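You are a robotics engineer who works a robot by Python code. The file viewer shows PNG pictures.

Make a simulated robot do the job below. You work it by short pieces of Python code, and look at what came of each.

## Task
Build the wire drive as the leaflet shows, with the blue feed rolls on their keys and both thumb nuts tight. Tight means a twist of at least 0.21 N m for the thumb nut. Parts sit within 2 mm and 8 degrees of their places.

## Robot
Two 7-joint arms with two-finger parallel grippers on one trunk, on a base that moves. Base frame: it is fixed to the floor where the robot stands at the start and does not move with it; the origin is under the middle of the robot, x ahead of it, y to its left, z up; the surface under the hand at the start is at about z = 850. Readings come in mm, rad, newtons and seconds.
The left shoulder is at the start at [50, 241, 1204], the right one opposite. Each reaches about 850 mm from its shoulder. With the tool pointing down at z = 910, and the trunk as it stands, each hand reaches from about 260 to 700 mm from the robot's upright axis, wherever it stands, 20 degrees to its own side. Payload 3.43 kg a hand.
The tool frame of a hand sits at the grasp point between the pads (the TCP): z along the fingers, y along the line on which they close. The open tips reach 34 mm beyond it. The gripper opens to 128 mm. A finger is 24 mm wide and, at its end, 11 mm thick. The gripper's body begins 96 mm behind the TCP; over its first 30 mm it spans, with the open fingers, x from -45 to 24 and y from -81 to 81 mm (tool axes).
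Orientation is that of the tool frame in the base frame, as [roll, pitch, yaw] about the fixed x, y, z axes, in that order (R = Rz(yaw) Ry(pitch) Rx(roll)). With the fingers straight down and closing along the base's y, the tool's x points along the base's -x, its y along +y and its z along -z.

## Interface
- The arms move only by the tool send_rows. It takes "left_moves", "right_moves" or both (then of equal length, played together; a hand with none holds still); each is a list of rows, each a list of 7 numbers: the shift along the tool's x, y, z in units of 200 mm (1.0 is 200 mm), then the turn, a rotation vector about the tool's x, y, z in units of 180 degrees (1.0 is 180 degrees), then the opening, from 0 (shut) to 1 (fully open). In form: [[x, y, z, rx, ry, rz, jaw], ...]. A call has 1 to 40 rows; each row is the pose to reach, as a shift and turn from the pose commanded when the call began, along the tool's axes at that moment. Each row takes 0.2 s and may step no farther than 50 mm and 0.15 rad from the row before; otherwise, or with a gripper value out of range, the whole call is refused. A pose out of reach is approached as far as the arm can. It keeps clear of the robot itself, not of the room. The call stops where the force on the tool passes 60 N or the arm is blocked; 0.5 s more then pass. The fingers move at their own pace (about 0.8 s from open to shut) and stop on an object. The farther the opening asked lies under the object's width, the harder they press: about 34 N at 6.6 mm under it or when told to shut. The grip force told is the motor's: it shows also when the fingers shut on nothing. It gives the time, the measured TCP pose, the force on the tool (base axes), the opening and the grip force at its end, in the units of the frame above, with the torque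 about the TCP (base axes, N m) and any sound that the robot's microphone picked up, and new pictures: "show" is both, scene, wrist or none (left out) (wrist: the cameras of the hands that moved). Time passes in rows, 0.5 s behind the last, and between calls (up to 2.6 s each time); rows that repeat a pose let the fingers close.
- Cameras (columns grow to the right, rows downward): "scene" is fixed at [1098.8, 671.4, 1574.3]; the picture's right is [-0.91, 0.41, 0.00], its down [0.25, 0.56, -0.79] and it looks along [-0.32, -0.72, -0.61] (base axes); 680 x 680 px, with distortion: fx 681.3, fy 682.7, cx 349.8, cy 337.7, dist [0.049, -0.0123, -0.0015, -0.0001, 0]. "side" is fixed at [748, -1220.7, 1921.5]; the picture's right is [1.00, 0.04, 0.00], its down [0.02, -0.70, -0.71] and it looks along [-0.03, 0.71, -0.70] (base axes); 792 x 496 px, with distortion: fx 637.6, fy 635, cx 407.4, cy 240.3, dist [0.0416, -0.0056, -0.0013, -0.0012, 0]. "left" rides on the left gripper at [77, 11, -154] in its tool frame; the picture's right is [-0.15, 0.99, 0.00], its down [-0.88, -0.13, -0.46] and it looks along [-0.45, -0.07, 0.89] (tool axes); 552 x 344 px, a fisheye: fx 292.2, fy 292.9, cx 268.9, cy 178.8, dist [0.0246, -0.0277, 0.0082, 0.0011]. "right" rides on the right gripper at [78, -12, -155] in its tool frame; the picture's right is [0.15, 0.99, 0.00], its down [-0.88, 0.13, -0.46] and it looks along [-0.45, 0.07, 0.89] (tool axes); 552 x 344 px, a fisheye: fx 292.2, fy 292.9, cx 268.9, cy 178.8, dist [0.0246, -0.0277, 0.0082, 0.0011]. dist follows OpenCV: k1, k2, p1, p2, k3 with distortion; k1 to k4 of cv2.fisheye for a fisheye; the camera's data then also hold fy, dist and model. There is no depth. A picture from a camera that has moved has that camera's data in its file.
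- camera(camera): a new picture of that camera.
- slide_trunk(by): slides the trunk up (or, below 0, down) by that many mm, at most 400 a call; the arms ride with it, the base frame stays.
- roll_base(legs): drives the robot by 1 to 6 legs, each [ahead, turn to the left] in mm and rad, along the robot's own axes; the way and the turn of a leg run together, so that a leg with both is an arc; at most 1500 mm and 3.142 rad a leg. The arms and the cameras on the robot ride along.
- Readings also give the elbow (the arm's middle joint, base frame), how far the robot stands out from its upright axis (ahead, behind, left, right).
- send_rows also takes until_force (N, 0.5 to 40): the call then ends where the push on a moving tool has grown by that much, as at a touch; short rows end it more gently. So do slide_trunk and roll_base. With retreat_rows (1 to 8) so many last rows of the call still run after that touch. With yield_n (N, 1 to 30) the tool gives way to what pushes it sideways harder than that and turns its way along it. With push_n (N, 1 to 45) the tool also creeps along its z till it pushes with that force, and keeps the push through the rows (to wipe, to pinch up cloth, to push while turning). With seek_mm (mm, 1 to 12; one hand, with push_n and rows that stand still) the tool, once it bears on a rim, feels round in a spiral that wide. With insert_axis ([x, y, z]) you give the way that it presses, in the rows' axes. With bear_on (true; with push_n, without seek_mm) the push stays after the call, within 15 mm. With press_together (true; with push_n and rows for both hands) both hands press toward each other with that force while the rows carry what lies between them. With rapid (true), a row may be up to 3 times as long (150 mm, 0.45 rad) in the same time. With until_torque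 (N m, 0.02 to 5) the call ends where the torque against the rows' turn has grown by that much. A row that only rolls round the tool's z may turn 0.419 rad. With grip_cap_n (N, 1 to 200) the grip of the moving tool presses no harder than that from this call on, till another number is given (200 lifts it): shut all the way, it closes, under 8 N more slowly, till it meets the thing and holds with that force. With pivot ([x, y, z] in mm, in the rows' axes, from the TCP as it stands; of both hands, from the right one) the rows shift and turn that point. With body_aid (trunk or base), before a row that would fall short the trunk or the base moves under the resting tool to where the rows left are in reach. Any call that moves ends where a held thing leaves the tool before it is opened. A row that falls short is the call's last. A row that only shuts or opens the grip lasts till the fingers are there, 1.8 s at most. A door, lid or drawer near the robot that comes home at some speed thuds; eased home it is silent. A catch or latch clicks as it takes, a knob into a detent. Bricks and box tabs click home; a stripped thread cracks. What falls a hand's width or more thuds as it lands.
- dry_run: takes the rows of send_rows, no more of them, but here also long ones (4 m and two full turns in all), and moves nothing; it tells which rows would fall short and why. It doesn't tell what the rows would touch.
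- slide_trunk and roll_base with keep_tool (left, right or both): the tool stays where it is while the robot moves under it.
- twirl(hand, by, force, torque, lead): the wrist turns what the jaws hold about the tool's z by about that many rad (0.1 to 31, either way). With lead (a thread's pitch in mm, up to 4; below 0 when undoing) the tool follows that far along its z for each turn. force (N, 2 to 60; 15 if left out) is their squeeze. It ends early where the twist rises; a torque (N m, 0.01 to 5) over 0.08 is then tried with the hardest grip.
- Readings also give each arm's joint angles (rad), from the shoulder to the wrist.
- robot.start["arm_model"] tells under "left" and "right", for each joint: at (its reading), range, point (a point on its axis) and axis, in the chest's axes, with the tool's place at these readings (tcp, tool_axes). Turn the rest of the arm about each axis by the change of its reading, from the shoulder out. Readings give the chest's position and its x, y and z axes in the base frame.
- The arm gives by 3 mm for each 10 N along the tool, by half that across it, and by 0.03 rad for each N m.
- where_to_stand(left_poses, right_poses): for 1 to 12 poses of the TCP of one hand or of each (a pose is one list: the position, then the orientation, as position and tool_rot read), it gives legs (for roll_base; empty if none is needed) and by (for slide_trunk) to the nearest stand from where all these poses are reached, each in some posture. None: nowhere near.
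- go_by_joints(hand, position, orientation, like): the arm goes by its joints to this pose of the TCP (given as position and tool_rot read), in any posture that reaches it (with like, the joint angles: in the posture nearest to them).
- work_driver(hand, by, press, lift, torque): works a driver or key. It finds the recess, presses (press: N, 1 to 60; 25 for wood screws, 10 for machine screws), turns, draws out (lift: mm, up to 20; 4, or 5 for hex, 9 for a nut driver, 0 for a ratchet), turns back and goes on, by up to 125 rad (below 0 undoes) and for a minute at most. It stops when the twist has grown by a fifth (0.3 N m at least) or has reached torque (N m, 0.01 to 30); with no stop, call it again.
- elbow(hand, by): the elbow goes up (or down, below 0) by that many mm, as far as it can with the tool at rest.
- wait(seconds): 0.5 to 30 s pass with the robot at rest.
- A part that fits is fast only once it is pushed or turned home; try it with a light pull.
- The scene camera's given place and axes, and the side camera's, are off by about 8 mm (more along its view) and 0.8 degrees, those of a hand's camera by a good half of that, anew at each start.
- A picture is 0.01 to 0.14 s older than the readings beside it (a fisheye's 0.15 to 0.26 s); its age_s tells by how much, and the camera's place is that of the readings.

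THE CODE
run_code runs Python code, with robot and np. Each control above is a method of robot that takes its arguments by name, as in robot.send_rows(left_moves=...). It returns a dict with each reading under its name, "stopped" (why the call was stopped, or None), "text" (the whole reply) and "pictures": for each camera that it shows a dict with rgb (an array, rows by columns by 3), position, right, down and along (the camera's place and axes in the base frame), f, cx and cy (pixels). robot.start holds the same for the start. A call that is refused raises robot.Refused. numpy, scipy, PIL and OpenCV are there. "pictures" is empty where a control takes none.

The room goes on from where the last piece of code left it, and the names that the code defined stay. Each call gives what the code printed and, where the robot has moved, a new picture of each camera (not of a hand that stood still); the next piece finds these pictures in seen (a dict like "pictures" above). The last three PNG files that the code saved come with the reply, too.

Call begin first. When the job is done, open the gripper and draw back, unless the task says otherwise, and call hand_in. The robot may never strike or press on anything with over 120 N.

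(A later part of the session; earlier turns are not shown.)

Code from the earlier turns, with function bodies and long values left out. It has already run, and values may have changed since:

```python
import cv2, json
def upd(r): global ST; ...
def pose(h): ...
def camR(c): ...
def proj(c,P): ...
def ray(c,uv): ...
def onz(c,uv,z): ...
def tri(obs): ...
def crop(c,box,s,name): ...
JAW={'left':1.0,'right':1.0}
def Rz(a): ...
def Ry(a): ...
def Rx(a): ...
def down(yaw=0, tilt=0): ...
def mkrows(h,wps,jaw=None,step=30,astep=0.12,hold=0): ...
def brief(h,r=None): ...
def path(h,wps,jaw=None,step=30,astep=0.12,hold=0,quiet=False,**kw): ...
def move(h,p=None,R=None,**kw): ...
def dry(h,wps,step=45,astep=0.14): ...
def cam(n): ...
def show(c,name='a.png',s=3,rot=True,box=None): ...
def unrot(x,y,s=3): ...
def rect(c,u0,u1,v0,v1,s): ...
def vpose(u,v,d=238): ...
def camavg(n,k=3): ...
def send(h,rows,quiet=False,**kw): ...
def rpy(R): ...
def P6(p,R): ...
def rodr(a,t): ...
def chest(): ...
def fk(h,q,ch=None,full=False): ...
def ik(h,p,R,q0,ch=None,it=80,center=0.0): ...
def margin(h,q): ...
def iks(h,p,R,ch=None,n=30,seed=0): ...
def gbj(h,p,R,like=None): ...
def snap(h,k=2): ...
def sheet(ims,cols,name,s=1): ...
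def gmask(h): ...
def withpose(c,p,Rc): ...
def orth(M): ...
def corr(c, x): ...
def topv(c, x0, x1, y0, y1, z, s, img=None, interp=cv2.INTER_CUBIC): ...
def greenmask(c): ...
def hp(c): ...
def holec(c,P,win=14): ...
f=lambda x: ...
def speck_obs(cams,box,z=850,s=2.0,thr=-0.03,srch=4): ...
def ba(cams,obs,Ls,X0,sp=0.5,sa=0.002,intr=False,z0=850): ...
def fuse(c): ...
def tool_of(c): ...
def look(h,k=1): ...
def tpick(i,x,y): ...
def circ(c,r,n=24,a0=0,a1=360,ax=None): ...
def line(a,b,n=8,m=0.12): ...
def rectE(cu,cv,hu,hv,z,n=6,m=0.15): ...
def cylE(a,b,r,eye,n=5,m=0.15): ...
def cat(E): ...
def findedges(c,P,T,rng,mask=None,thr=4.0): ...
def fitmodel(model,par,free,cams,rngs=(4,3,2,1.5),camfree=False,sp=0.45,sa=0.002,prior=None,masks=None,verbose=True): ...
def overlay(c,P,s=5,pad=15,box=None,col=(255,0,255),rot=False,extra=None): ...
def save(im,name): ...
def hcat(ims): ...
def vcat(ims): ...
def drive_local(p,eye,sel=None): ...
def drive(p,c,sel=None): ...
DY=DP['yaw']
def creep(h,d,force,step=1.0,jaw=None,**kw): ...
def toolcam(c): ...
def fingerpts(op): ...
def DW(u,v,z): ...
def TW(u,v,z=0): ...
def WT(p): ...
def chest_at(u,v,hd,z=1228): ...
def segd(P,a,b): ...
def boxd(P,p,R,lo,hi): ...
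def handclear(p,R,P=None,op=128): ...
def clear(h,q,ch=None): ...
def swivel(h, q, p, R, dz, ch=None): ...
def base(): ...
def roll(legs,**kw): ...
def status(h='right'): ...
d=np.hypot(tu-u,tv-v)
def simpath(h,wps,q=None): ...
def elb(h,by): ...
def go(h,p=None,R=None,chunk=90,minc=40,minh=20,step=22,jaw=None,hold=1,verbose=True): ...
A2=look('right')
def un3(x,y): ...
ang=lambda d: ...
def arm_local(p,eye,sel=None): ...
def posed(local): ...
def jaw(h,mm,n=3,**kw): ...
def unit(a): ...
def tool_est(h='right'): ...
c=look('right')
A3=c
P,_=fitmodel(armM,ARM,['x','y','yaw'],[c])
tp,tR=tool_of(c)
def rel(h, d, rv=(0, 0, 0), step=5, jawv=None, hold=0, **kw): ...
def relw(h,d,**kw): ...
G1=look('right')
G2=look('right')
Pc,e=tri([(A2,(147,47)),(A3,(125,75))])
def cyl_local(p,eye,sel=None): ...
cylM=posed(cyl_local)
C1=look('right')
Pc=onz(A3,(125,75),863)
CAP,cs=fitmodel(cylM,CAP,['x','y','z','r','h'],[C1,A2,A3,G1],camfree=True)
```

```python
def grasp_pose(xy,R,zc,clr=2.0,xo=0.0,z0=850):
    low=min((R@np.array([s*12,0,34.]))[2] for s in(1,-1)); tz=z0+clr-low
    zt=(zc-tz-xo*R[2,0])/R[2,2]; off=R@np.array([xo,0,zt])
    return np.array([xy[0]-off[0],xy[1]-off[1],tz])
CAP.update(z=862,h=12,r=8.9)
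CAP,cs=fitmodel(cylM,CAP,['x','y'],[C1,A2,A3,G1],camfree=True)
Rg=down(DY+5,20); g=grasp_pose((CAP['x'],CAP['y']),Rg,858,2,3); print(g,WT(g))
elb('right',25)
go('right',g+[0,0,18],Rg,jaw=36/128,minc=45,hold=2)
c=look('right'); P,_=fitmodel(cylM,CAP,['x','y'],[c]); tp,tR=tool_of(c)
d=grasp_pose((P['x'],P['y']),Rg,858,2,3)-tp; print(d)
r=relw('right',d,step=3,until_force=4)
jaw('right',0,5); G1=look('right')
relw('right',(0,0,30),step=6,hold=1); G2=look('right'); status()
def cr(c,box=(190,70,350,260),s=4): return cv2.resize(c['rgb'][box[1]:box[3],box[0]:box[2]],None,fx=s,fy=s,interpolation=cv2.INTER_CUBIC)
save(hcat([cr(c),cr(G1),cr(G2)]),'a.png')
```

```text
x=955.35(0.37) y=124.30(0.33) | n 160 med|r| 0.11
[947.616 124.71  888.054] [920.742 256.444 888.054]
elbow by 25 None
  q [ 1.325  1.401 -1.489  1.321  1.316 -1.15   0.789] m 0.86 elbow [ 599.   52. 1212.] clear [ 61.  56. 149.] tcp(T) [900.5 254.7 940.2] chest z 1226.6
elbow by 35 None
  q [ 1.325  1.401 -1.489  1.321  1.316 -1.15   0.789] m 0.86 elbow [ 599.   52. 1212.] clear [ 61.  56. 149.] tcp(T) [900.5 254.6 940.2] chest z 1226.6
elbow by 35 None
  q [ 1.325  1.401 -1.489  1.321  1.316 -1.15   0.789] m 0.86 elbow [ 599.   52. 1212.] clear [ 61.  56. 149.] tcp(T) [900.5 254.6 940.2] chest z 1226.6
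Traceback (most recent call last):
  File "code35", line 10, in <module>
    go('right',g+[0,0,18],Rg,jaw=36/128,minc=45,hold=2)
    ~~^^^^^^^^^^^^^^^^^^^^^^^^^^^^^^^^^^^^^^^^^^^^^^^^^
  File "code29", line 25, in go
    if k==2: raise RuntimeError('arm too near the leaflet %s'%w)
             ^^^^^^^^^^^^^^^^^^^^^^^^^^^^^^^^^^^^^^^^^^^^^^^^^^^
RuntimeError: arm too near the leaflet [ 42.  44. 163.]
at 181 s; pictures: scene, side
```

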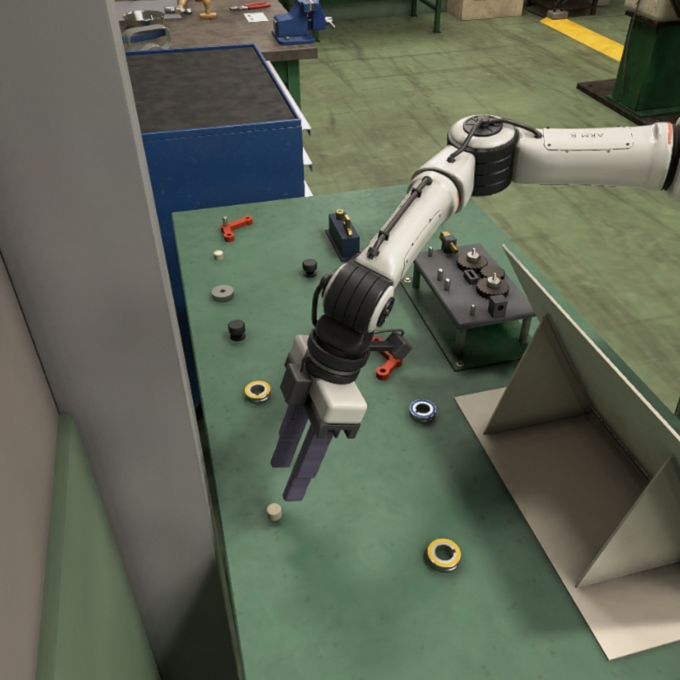

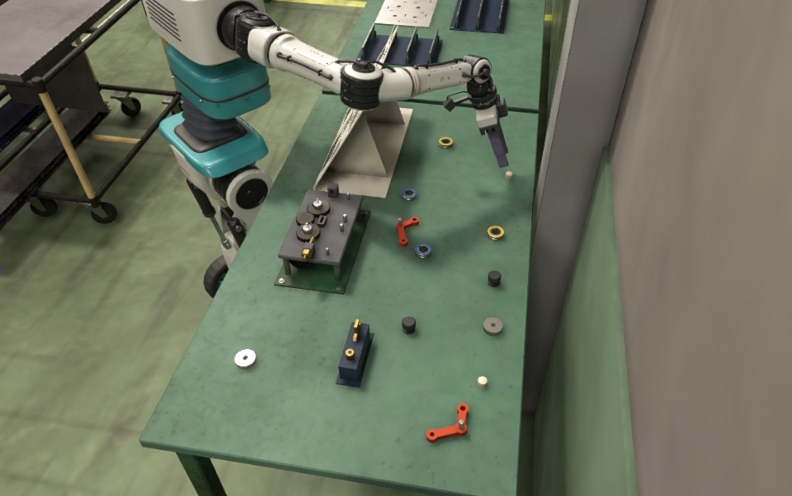

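```python
print(simpath('right',[(g+[0,0,18],Rg),(g,Rg)]))
go('right',g+[0,0,18],Rg,jaw=36/128,minc=30,hold=2)
print(simpath('right',[(g,Rg)]))
c=look('right'); P,_=fitmodel(cylM,CAP,['x','y'],[c]); tp,tR=tool_of(c)
d=grasp_pose((P['x'],P['y']),Rg,858,2,3)-tp; print(d)
assert simpath('right',[(g,Rg)])[1].min()>22
r=relw('right',d,step=3,until_force=4)
jaw('right',0,5); G1=look('right'); status()
relw('right',(0,0,30),step=6,hold=1); G2=look('right'); status()
def cr(c,box=(190,70,350,260),s=4): return cv2.resize(c['rgb'][box[1]:box[3],box[0]:box[2]],None,fx=s,fy=s,interpolation=cv2.INTER_CUBIC)
save(hcat([cr(c),cr(G1),cr(G2)]),'a.png')
```

```text
(array([ 1.237,  1.304, -1.527,  1.137,  1.372, -1.007,  0.719]), array([ 37.,  38., 163.]), np.float64(0.9066366112641402), np.float64(7.614944326233747e-05))
right p [947.6 126.4 906.3] z [ 0.341 -0.024 -0.94 ] yaw -3.3 F [-0.1, -1.2, 0.0] M [0.0, 0.01, 0.01] open 35.8 gf 0.1 stop: None
  q [ 1.264  1.314 -1.501  1.157  1.354 -1.061  0.723] m 0.95 elbow [ 609.   74. 1197.] clear [ 41.  43. 178.] tcp(T) [920.5 258.1 906.3] chest z 1226.6
(array([ 1.228,  1.304, -1.514,  1.136,  1.369, -1.009,  0.718]), array([ 36.,  37., 184.]), np.float64(0.9977256341226897), np.float64(3.3807406834107334e-05))
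x=956.72(0.12) y=125.41(0.10) | n 40 med|r| 0.13
[  1.904   0.766 -17.956]
right p [949.  125.1 887.5] z [ 0.341 -0.022 -0.94 ] yaw -3.4 F [0.5, -0.2, -0.2] M [-0.01, 0.01, 0.0] open 35.8 gf 0.1 stop: None
right p [949.5 124.6 887.5] z [ 0.341 -0.022 -0.94 ] yaw -3.4 F [0.0, 0.4, -0.3] M [0.0, 0.0, 0.02] open 17.1 gf 33.9 stop: None
  q [ 1.225  1.29  -1.504  1.121  1.363 -1.018  0.719] m 0.99 elbow [ 608.   78. 1192.] clear [ 34.  36. 186.] tcp(T) [922.6 256.6 887.5] chest z 1226.6
right p [949.3 124.7 917.6] z [ 0.341 -0.023 -0.94 ] yaw -3.4 F [0.1, 0.1, 0.1] M [0.0, -0.01, -0.01] open 17.1 gf 33.7 stop: None
  q [ 1.272  1.319 -1.471  1.159  1.347 -1.096  0.712] m 0.91 elbow [ 606.   73. 1197.] clear [ 43.  45. 176.] tcp(T) [922.4 256.7 917.6] chest z 1226.6
at 187 s; pictures: scene, right, side, a.png
```

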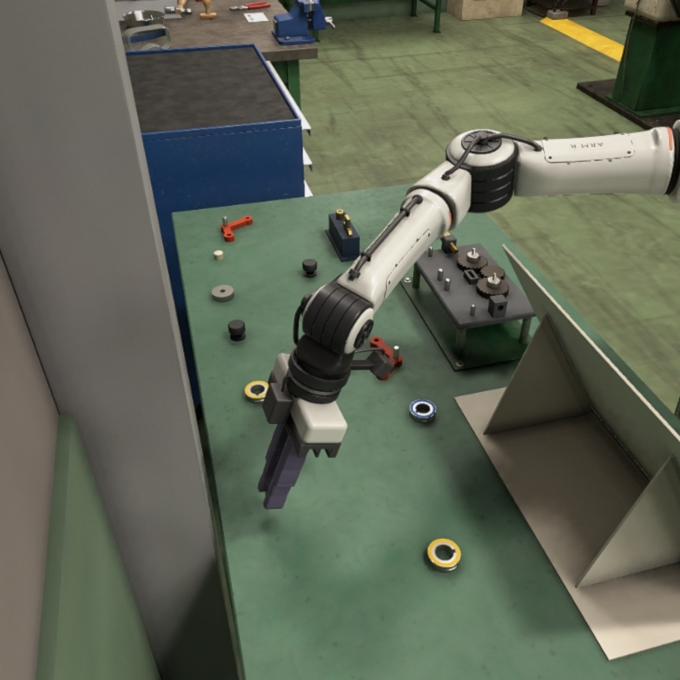

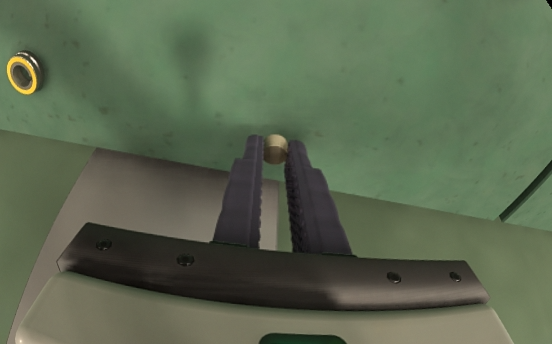

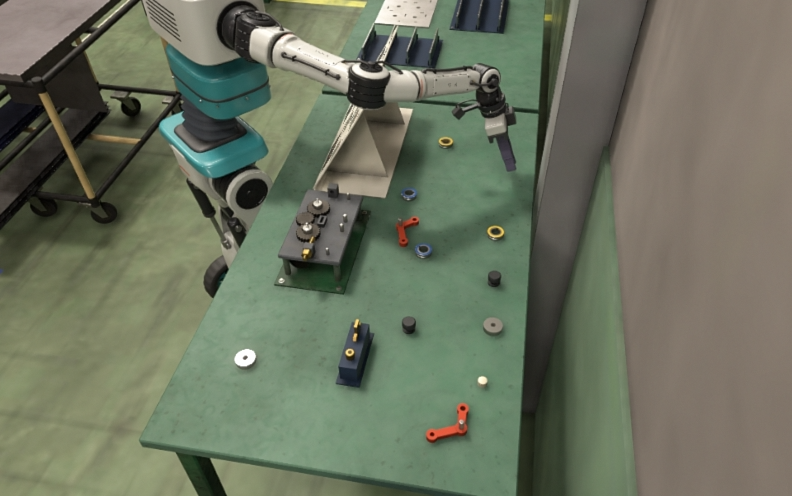

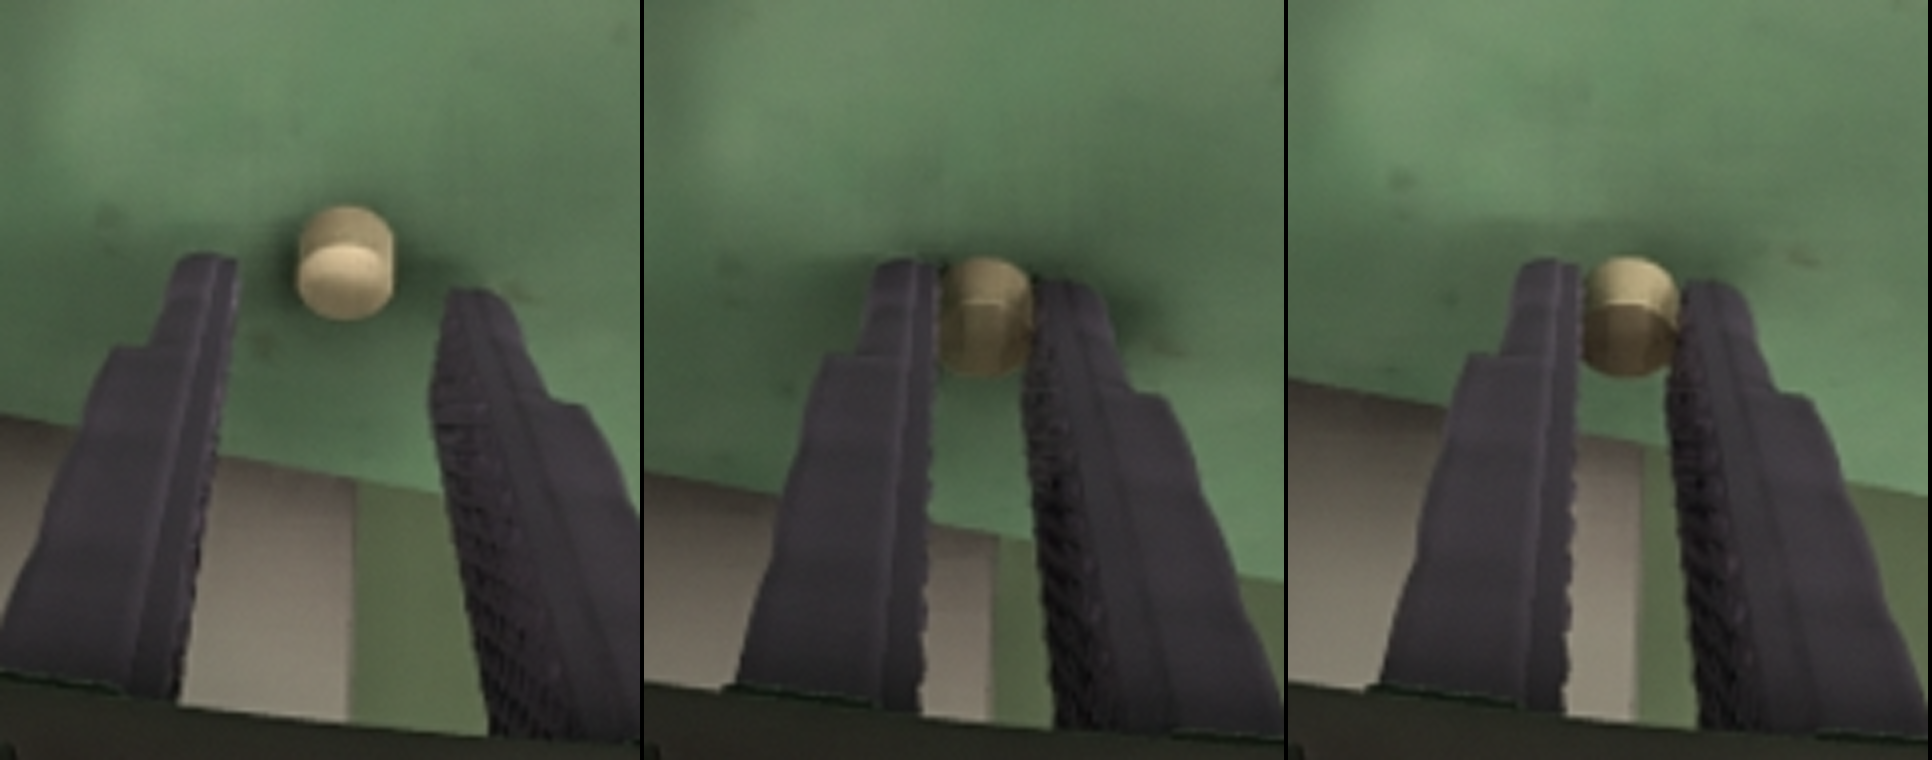

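```python
du,dv=np.meshgrid(np.linspace(-69,69,8),np.linspace(-140,114,14))
DRV=np.array([DW(u,v,962) for u,v in zip(du.ravel(),dv.ravel())])
Rs=down(DY-25,20); gs=grasp_pose(TW(700,-110)[:2],Rs,858,2,3)
print(simpath('right',[(TW(900,250,970),None),(TW(800,60,970),Rs),(gs+[0,0,60],Rs),(gs,Rs)]),handclear(gs,Rs,DRV,40))
go('right',TW(900,250,970),None,minc=30,verbose=False)
go('right',TW(800,60,970),Rs,minc=30)
go('right',gs+[0,0,60],Rs,verbose=False)
go('right',gs+[0,0,7],Rs)
r=creep('right',(0,0,-11),2.5,0.8)
jaw('right',34,4)
relw('right',(0,0,45),step=10,hold=1); status()
```

```text
(array([ 1.408,  2.39 , -1.95 ,  1.779,  1.293, -0.815,  0.857]), array([52., 53., 41.]), np.float64(0.10657744462222984), np.float64(3.4343326300326405e-05)) 18.22687280599801
right p [800.3 -54.  970.6] z [ 0.285 -0.184 -0.941] yaw -32.8 F [0.4, 0.4, 0.6] M [-0.03, -0.01, -0.02] open 17.1 gf 34.0 stop: None
  q [ 1.272  1.976 -1.489  1.761  1.321 -1.213  1.19 ] m 0.59 elbow [ 485.  -74. 1254.] clear [178.  89.  50.] tcp(T) [800.   58.8 970.6] chest z 1221.6
right p [ 671.7 -202.6  893. ] z [ 0.288 -0.188 -0.939] yaw -32.8 F [0.5, 0.6, 0.3] M [0.02, -0.03, 0.0] open 17.1 gf 34.3 stop: None
  q [ 1.36   2.396 -1.897  1.794  1.333 -0.826  0.843] m 0.17 elbow [ 359. -118. 1257.] clear [230. 143. 140.] tcp(T) [ 693.5 -106.3  893. ] chest z 1217.7
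right p [ 671.3 -203.   887.3] z [ 0.284 -0.187 -0.94 ] yaw -32.8 F [-0.2, 0.3, 1.5] M [0.03, 0.06, 0.01] open 17.1 gf 34.2 stop: stopped in row 12 (right hand): the force on the tool changed by as much as was asked; the commanded pose now lies on the row's line, as far along as the tool got
  extra {'stopped in row 12 (right hand)': "the force on the tool changed by as much as was asked; the commanded pose now lies on the row's line, as far along as the tool got"}
right p [ 671.3 -203.   887.3] z [ 0.284 -0.187 -0.94 ] yaw -32.8 F [0.1, 0.1, 0.3] M [-0.01, 0.0, -0.01] open 34.0 gf 0.0 stop: None
right p [ 670.7 -202.   932.6] z [ 0.285 -0.187 -0.94 ] yaw -32.8 F [-0.8, -0.1, 0.7] M [0.0, 0.0, 0.0] open 34.0 gf 0.2 stop: None
  q [ 1.3    2.443 -1.775  1.833  1.412 -0.894  0.799] m 0.12 elbow [ 347. -114. 1275.] clear [231. 147. 131.] tcp(T) [ 692.4 -105.9  932.6] chest z 1217.7
at 202 s; pictures: scene, right, side
```

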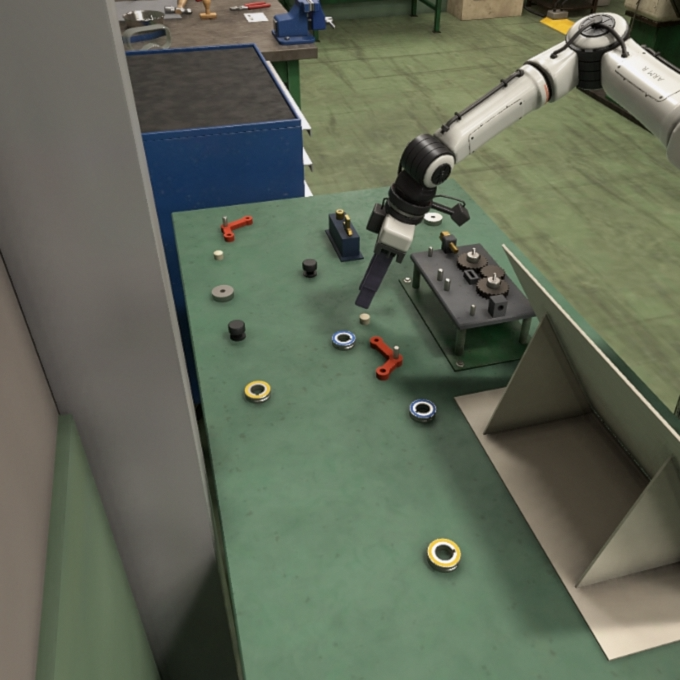

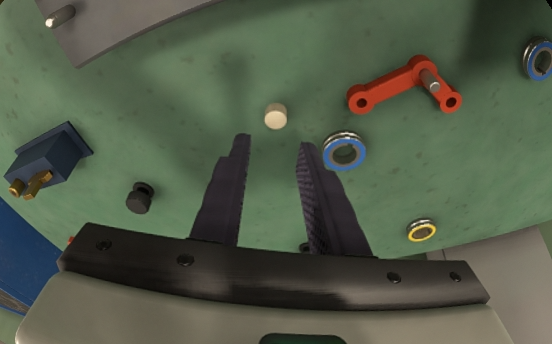

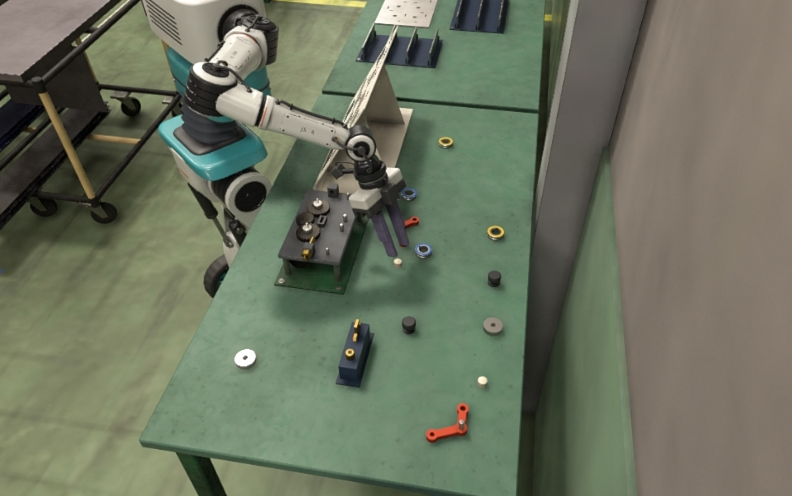

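```python
cB=look('right'); Pb=onz(cB,(540,60),862); print(WT(Pb))
Pb=TW(681,133,862)
for yw,tl in[(90,0),(90,15),(110,15),(120,20),(135,20)]:
    R_=down(DY+yw,tl); g=grasp_pose(Pb[:2],R_,857,2,0)
    q,w,mm,err=simpath('right',[(TW(740,-40,980),down(DY+20,0)),(TW(720,40,980),R_),(g+[0,0,60],R_),(g,R_)]); print(yw,tl,q,w,mm,err,WT(fk('right',q,None,True)[2][3]))
```

```text
[683.086 131.808 862.   ]
90 0 [ 1.201  1.936 -1.644  1.94   1.542 -1.133 -0.683] [169.  18.   8.] 0.14888149350349744 5.829278223701441e-06 [ 494.092  -64.892 1249.718]
90 15 [ 1.424  2.081 -1.835  1.864  1.766 -1.025 -1.017] [190.  48.   8.] 0.14888149350349744 1.2022979750695571e-05 [ 450.854  -90.966 1232.317]
110 15 [ 1.427  2.013 -1.823  1.774  1.833 -1.123 -1.395] [178.  58.  23.] 0.14888149350349744 1.3397279941874417e-05 [ 469.688  -81.56  1229.366]
120 20 [ 1.483  1.975 -1.869  1.653  1.95  -1.204 -1.679] [169.  75.  52.] 0.14888149350349744 1.8476966559155806e-05 [ 479.462  -76.182 1221.129]
135 20 [ 1.443  1.897 -1.838  1.588  1.963 -1.281 -1.915] [156.  74.  71.] 0.14888149350349744 1.9205317918747155e-05 [ 499.949  -62.777 1222.894]
at 202 s; pictures: none, as the robot has not moved
```

```python
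Rg=down(DY+135,20)
go('right',TW(740,-40,980),down(DY+20,0),verbose=False,jaw=60/128)
go('right',TW(730,30,980),down(DY+110,10),verbose=False)
B0=look('right')
g=grasp_pose(TW(682,132)[:2],Rg,857,2,0)
go('right',g+[0,0,25],Rg)
B1=look('right')
Pb=TW(682,132)
BLUE=dict(x=Pb[0],y=Pb[1],z=862,yaw=0,r=20,h=12,ri=10.5)
BLUE,cs=fitmodel(cylM,dict(BLUE,sel=['top','hole']),['x','y','z','r','ri'],[B0,B1,cB],camfree=True,rngs=(5,4,3,2))
save(hcat([overlay(c,cylM(BLUE,c)[0],8) for c in cs]),'a.png')
```

```text
right p [702.5  25.7 912.2] z [-0.206  0.271 -0.94 ] yaw 126.8 F [0.7, -0.4, 0.5] M [-0.01, 0.02, -0.01] open 60.0 gf 0.0 stop: None
  q [ 1.414  1.916 -1.74   1.604  1.962 -1.351 -1.89 ] m 0.65 elbow [ 498.  -68. 1228.] clear [161.  81.  84.] tcp(T) [691.9 124.  912.2] chest z 1217.9
x=694.72(0.46) y=36.60(0.73) z=863.51(0.88) r=19.77(0.12) ri=10.84(0.11) | n 104 med|r| 0.25
at 209 s; pictures: scene, right, side, a.png
```

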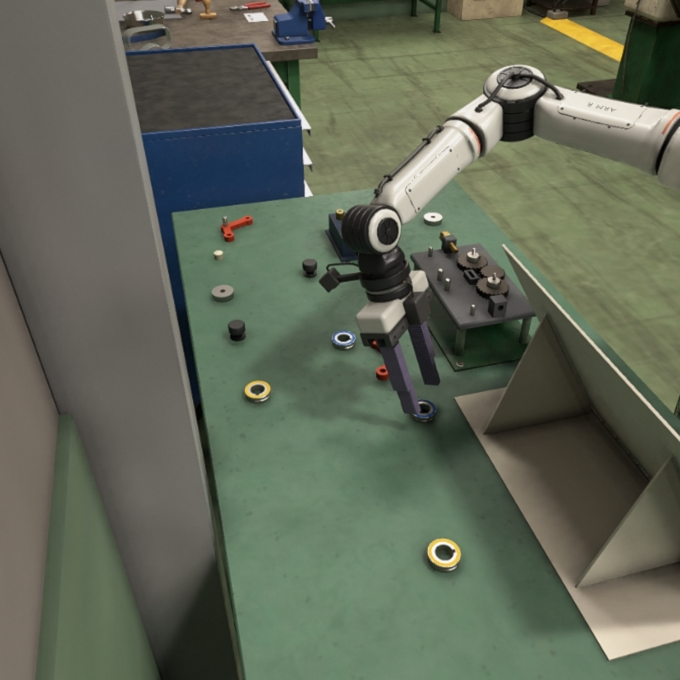

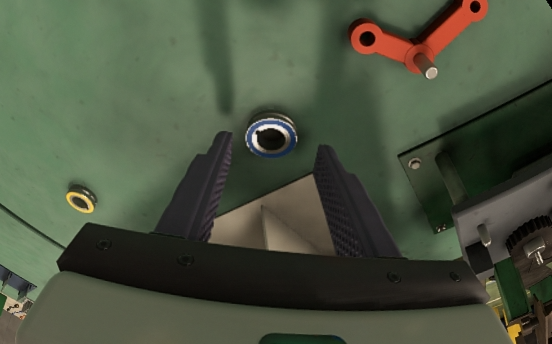

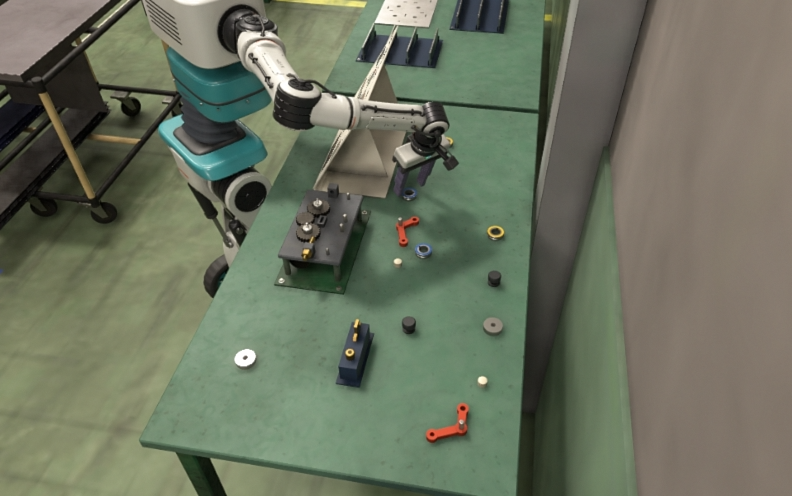

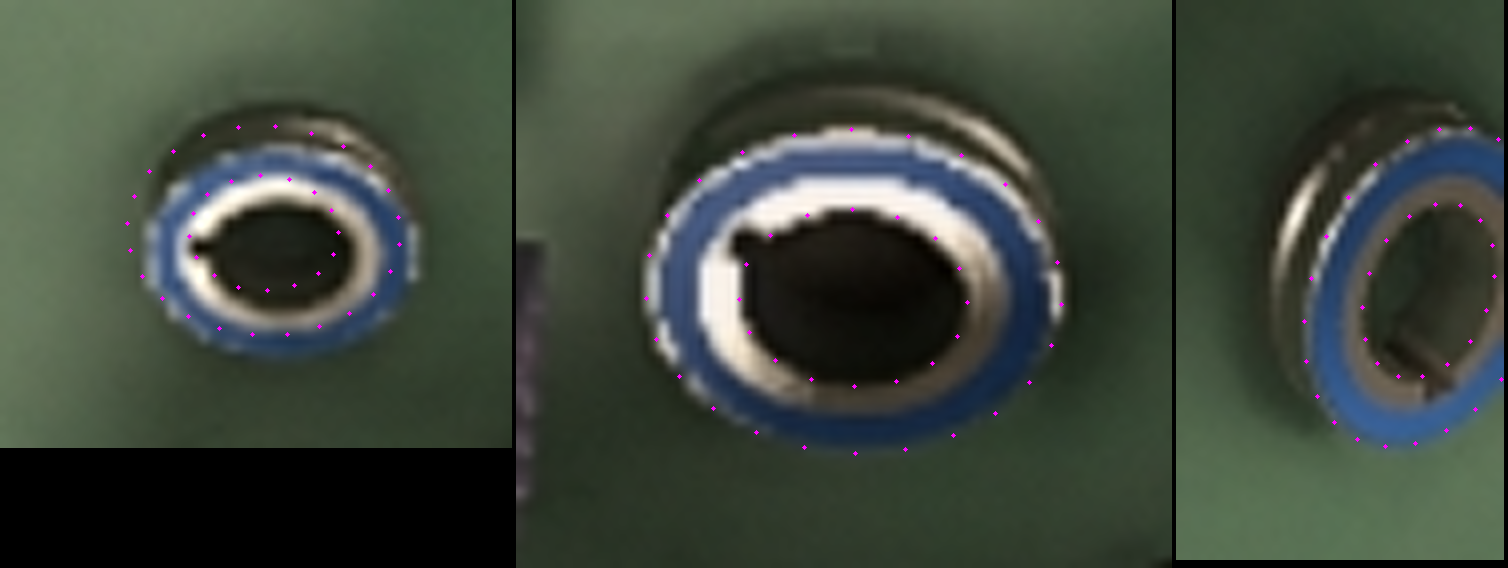

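```python
upd(robot.wait(seconds=0.5))
c=look('right'); BLUE.update(z=862,r=20); P,_=fitmodel(cylM,BLUE,['x','y'],[c]); tp,tR=tool_of(c)
d=grasp_pose((P['x'],P['y']),Rg,857,1.5,5)-tp; print(d)
r=relw('right',d,step=3,until_force=4)
jaw('right',0,5); G1=look('right'); status()
relw('right',(0,0,40),step=6,hold=1); G2=look('right'); status()
save(hcat([cr(c),cr(G1),cr(G2)]),'a.png')
```

```text
x=694.92(0.13) y=37.54(0.12) | n 38 med|r| 0.21
[ -2.926   7.613 -24.926]
right p [698.9  33.4 889.4] z [-0.206  0.271 -0.94 ] yaw 126.8 F [-0.1, -0.1, 0.0] M [0.01, 0.0, 0.04] open 60.0 gf 0.0 stop: None
right p [698.6  33.3 889.5] z [-0.204  0.272 -0.94 ] yaw 126.8 F [-0.8, 0.2, -0.5] M [0.0, -0.02, -0.01] open 38.7 gf 34.4 stop: None
  q [ 1.396  1.888 -1.805  1.607  1.972 -1.262 -1.892] m 0.68 elbow [ 505.  -61. 1227.] clear [156.  70.  86.] tcp(T) [687.  131.  889.5] chest z 1217.9
right p [699.   34.6 928.3] z [-0.204  0.272 -0.94 ] yaw 126.8 F [0.0, -0.4, -0.7] M [-0.01, 0.01, 0.0] open 38.7 gf 33.7 stop: None
  q [ 1.421  1.934 -1.686  1.649  1.95  -1.395 -1.84 ] m 0.61 elbow [ 490.  -71. 1226.] clear [164.  81.  72.] tcp(T) [687.2 132.3 928.3] chest z 1215.0
at 215 s; pictures: scene, right, side, a.png
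```

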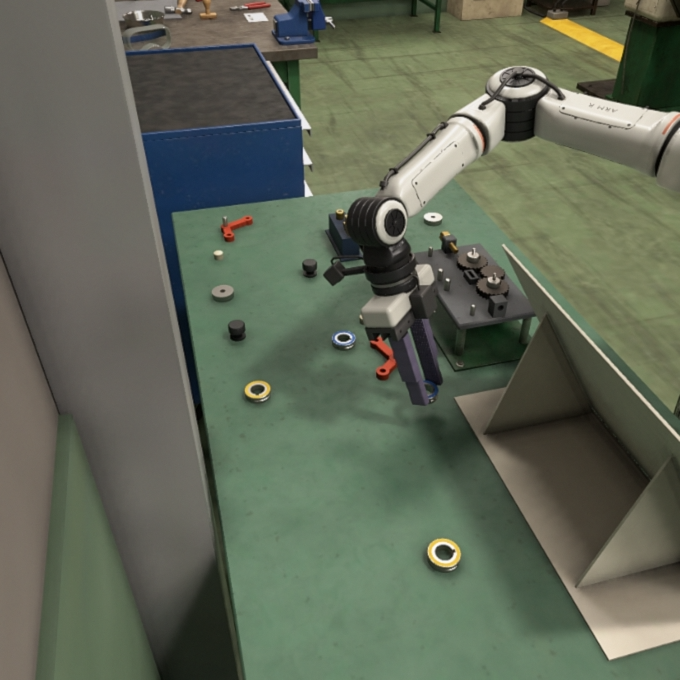

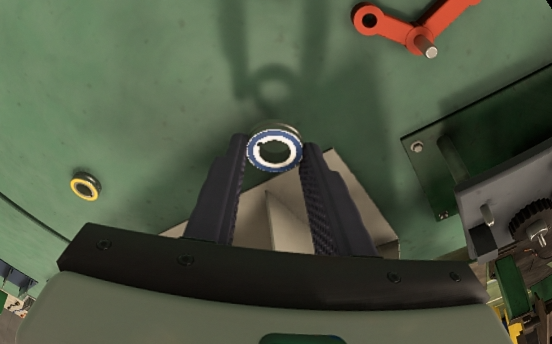

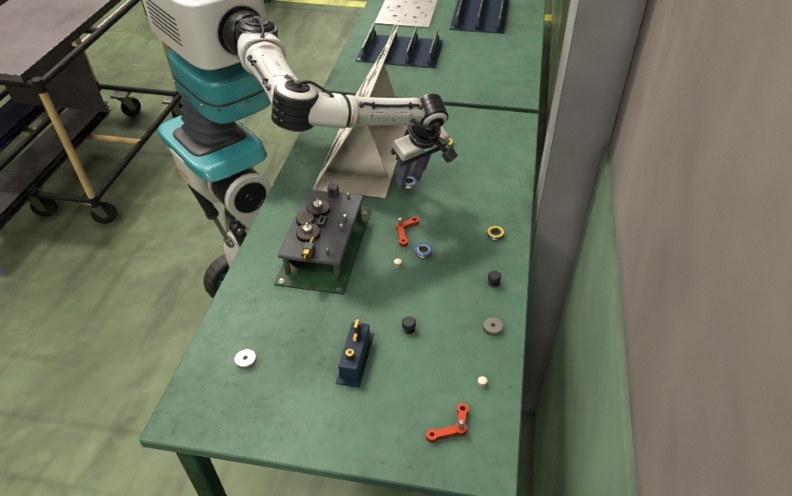

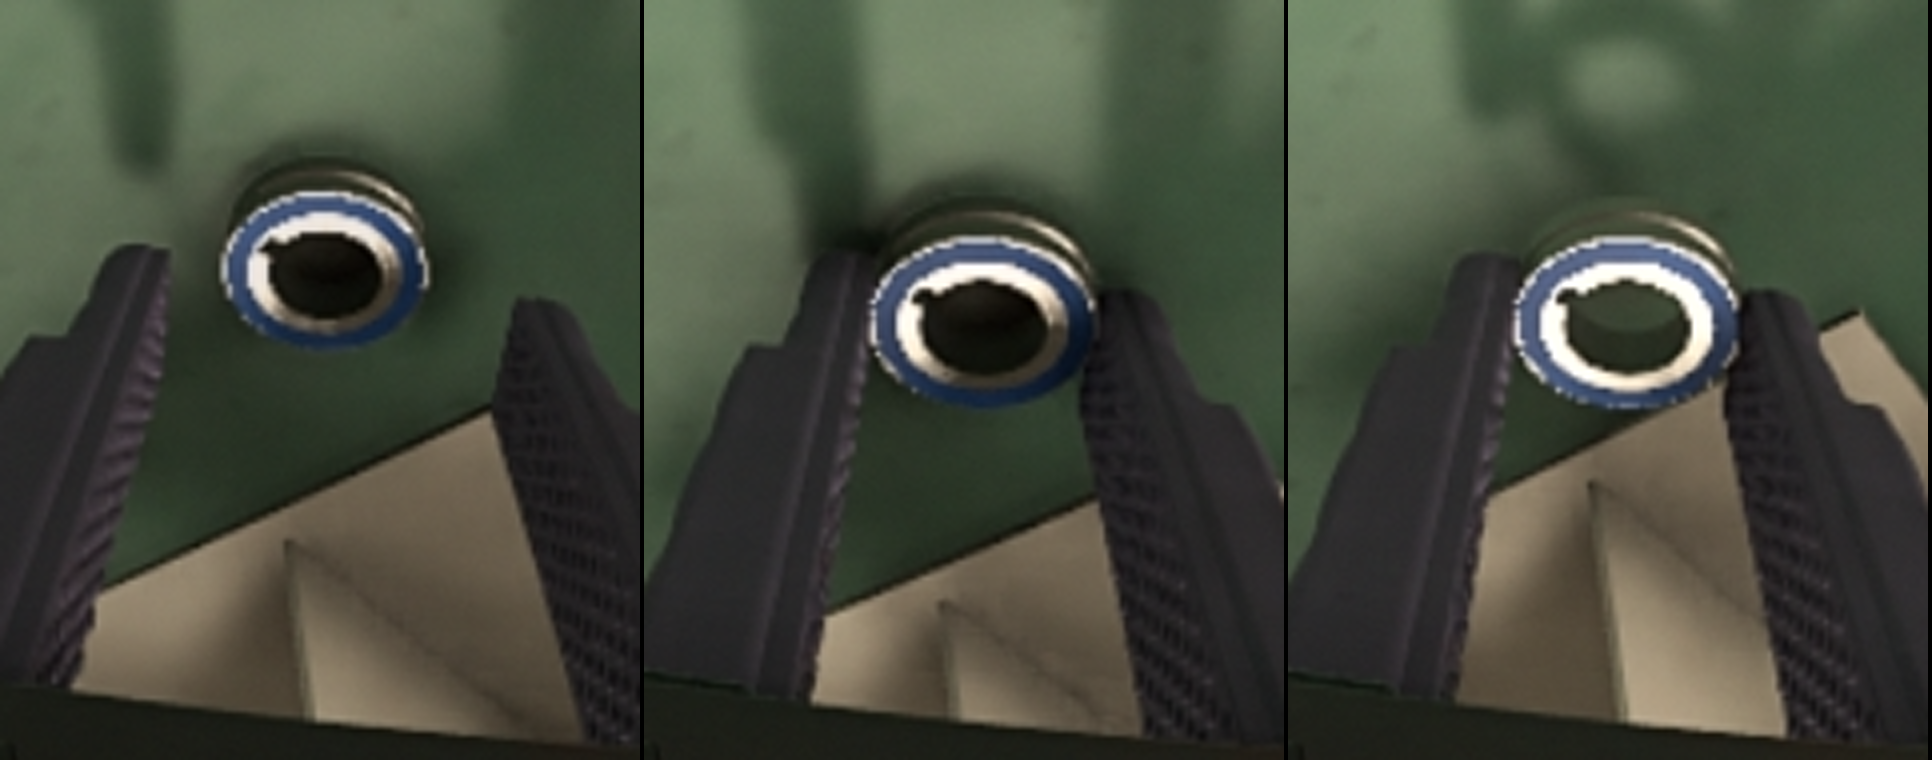

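```python
go('right',TW(730,80,1000),None,verbose=False)
go('right',TW(780,60,1120),down(DY+60,20),verbose=False)
go('right',TW(760,140,1215),down(DY+0,20))
r=roll([(-40,0),(0,np.radians(82-base()[2]))]); status()
u,v,hd=base(); d=(v+193)/np.sin(np.radians(hd)); print(d)
r=roll([(-d,0)]); status()
r=roll([(0,np.radians(25-base()[2]))]); status()
```

```text
right p [ 772.7   29.9 1215.7] z [ 0.343 -0.045 -0.938] yaw -8.0 F [0.1, 0.0, -1.6] M [0.01, 0.04, 0.03] open 38.7 gf 34.0 stop: None
  q [ 0.993  1.93  -0.471  1.752  1.616 -1.822  0.792] m 0.19 elbow [ 502.  -52. 1291.] clear [180. 204. 182.] tcp(T) [ 760.9  138.  1215.7] chest z 1221.2
base [ 72.5 273.   82. ] dt 2.6 stop None {}
  q [ 0.998  1.932 -0.478  1.751  1.62  -1.82   0.787] m 0.19 elbow [ 604.  173. 1289.] clear [115. 129. 123.] tcp(T) [ 723.5  475.3 1215.2] chest z 1220.1
470.5147011460161
base [   6.3 -194.9   82.5] dt 2.7 stop None {}
  q [ 1.     1.932 -0.478  1.751  1.621 -1.819  0.787] m 0.19 elbow [ 537. -292. 1291.] clear [375. 311.  83.] tcp(T) [ 657.6    8.1 1215.5] chest z 1221.0
base [  11.6 -198.7   24.9] dt 3.0 stop None {}
  q [ 0.997  1.93  -0.476  1.749  1.62  -1.82   0.787] m 0.19 elbow [ 218. -689. 1290.] clear [610. 746. 674.] tcp(T) [ 535.1 -627.6 1214.1] chest z 1219.7
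at 231 s; pictures: scene, right, left, side
```

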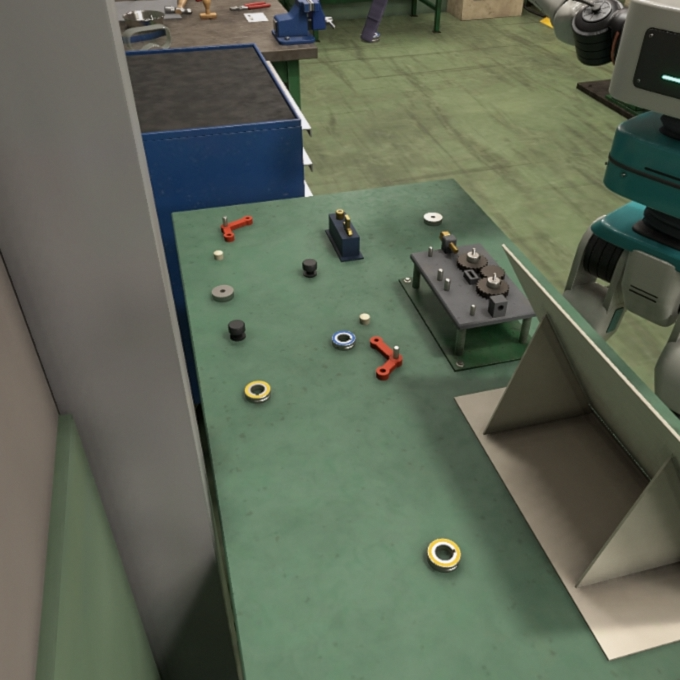

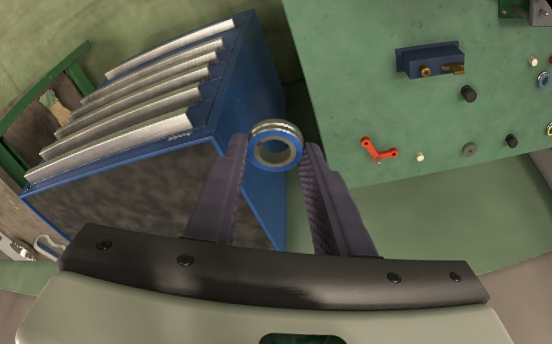

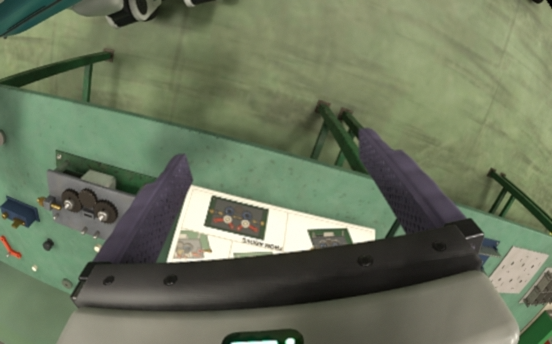

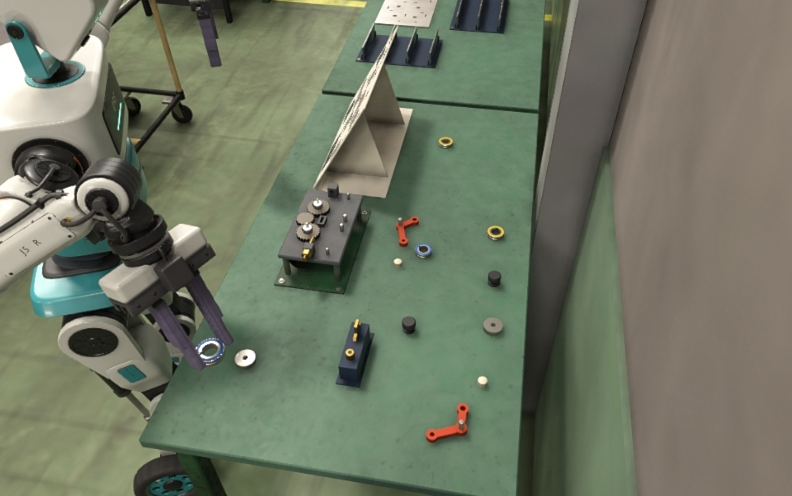

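```python
r=roll([(110,0)]); r=roll([(42,0)]); status()
pt=TW(720,-330,1150); Rt_=down(DY-10,20)
for q in iks('right',pt,Rt_): print(q,'m %.2f'%margin('right',q).min(),WT(fk('right',q,None,True)[2][3]))
print(simpath('right',[(pt,Rt_)]))
```

```text
base [ 108.5 -148.5   24.9] dt 1.5 stop None {}
base [ 146.7 -131.    25.1] dt 1.2 stop None {}
  q [ 0.997  1.93  -0.476  1.749  1.62  -1.82   0.787] m 0.19 elbow [ 355. -626. 1291.] clear [490. 677. 616.] tcp(T) [ 670.7 -564.9 1213.3] chest z 1221.0
[-0.194  2.084  0.392  1.943  1.777 -1.387  1.162] m 0.48 [ 452.373 -550.525 1373.143]
[-0.171  2.114  0.349  1.943 -1.341  1.355 -1.986] m 0.45 [ 448.688 -547.297 1381.326]
[ 2.05   1.312 -1.613  1.943 -1.637  1.8   -1.95 ] m 0.21 [ 499.704 -559.526 1265.657]
[ 2.021  1.312 -1.58   1.943  1.499 -1.807  1.191] m 0.20 [ 500.554 -559.152 1263.635]
[ 1.434 -0.401  0.889  1.943  1.754  1.967  2.367] m 0.00 [ 512.964 -110.249 1193.466]
[ 2.593 -0.401  2.251  1.943  0.9    0.901  2.621] m 0.00 [ 397.483 -164.248 1462.888]
[ 1.434 -0.401  0.89   1.944 -1.388 -1.967 -0.774] m 0.00 [ 512.961 -110.254 1193.414]
(array([ 1.387,  1.239, -0.831,  1.943,  1.358, -2.006,  1.161]), array([490., 459., 386.]), np.float64(0.0), np.float64(0.07105423397955875))
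at 233 s; pictures: scene, right, left, side
```

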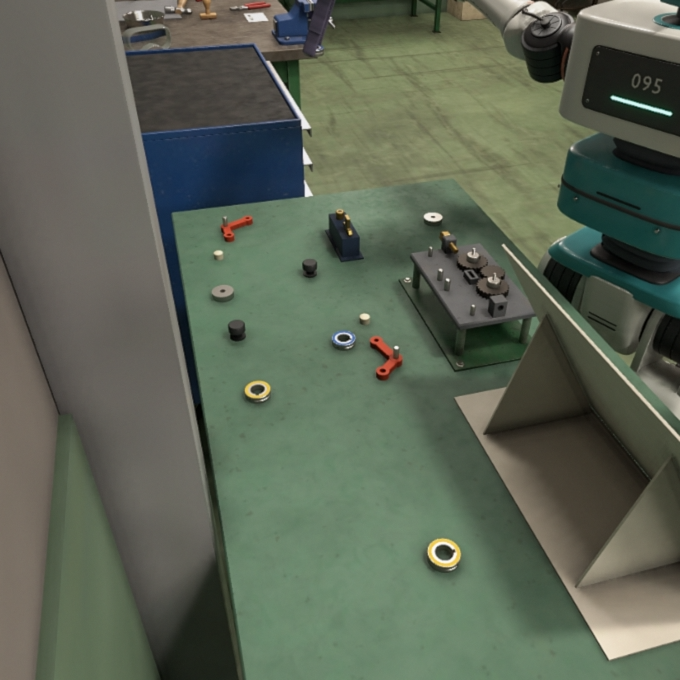

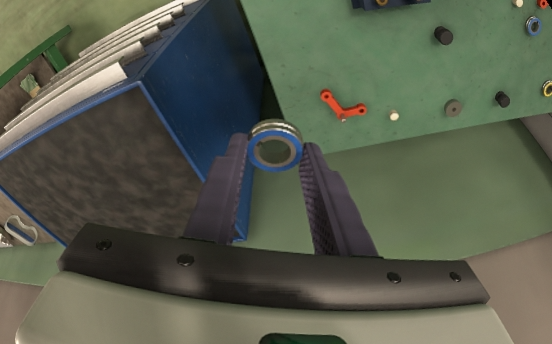

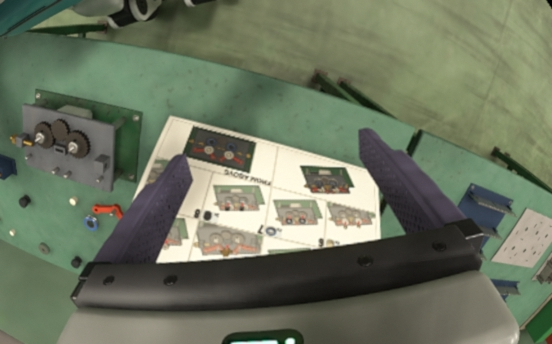

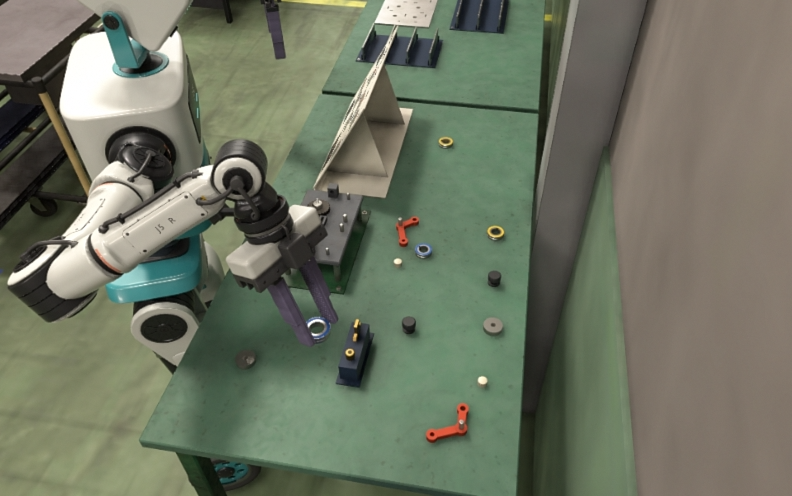

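```python
go('right',TW(700,-480,1140),down(DY-10,20))
q,e,a=ik('right',TW(720,-330,1100),down(DY-10,20),[1.9,1.3,-1.6,1.9,1.5,-1.7,1.19]); print(q)
gbj('right',TW(720,-330,1100),down(DY-10,20),q); status()
Rs=down(DY+20,20); gs=grasp_pose(TW(730,-200)[:2],Rs,857,1.5,5); print(handclear(gs,Rs,DRV,60))
go('right',gs+[0,0,80],Rs,verbose=False)
go('right',gs+[0,0,8],Rs)
r=creep('right',(0,0,-12),3,0.8)
jaw('right',58,4)
relw('right',(0,0,50),step=10,hold=1); status()
```

```text
right p [ 624.1 -573.8 1141.5] z [ 0.328 -0.104 -0.939] yaw -18.0 F [-0.6, 0.3, -0.3] M [-0.01, 0.01, 0.0] open 38.7 gf 33.6 stop: None
  q [ 0.941  1.848 -0.604  1.934  1.606 -1.59   0.778] m 0.42 elbow [ 377. -625. 1278.] clear [491. 589. 525.] tcp(T) [ 698.4 -480.6 1141.5] chest z 1223.0
[ 1.904  1.364 -1.607  2.013  1.423 -1.691  1.223]
right p [ 666.8 -427.2 1099.6] z [ 0.325 -0.105 -0.94 ] yaw -18.2 F [0.7, 0.9, -0.3] M [0.01, 0.07, 0.0] open 38.7 gf 33.8 stop: None
  q [1.194, 1.297, -0.808, 2.016, 1.302, -1.864, 1.192] elbow [421.3, -624.0, 1201.8]
  q [ 1.194  1.297 -0.808  2.016  1.302 -1.864  1.192] m 0.14 elbow [ 505. -559. 1202.] clear [492. 435. 374.] tcp(T) [ 720.1 -329.4 1099.6] chest z 1225.7
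27.481196250774108
right p [ 689.2 -302.6  894.7] z [ 0.339  0.073 -0.938] yaw 12.3 F [-0.8, 0.0, -1.1] M [0.0, 0.02, -0.01] open 38.7 gf 33.8 stop: None
  q [ 0.864  1.045 -1.061  1.923  0.941 -1.346  0.902] m 0.59 elbow [ 528. -507. 1124.] clear [492. 304. 270.] tcp(T) [ 724.8 -202.9  894.7] chest z 1225.6
right p [ 689.2 -302.   888.8] z [ 0.339  0.073 -0.938] yaw 12.3 F [-0.2, -0.4, 0.9] M [-0.01, 0.02, 0.01] open 38.7 gf 33.6 stop: stopped in row 11 (right hand): the force on the tool changed by as much as was asked; the commanded pose now lies on the row's line, as far along as the tool got
  extra {'stopped in row 11 (right hand)': "the force on the tool changed by as much as was asked; the commanded pose now lies on the row's line, as far along as the tool got"}
right p [ 689.2 -302.   888.8] z [ 0.339  0.073 -0.938] yaw 12.3 F [0.1, -0.7, -0.2] M [-0.01, 0.02, -0.02] open 57.5 gf 0.1 stop: None
right p [ 688.5 -302.4  939. ] z [ 0.339  0.073 -0.938] yaw 12.3 F [-0.1, 0.7, -0.2] M [-0.04, -0.01, -0.01] open 57.5 gf 0.1 stop: None
  q [ 0.932  1.059 -1.009  1.967  1.018 -1.449  0.892] m 0.55 elbow [ 533. -510. 1134.] clear [492. 307. 266.] tcp(T) [ 724.1 -202.8  939. ] chest z 1225.5
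at 246 s; pictures: scene, right, side
```

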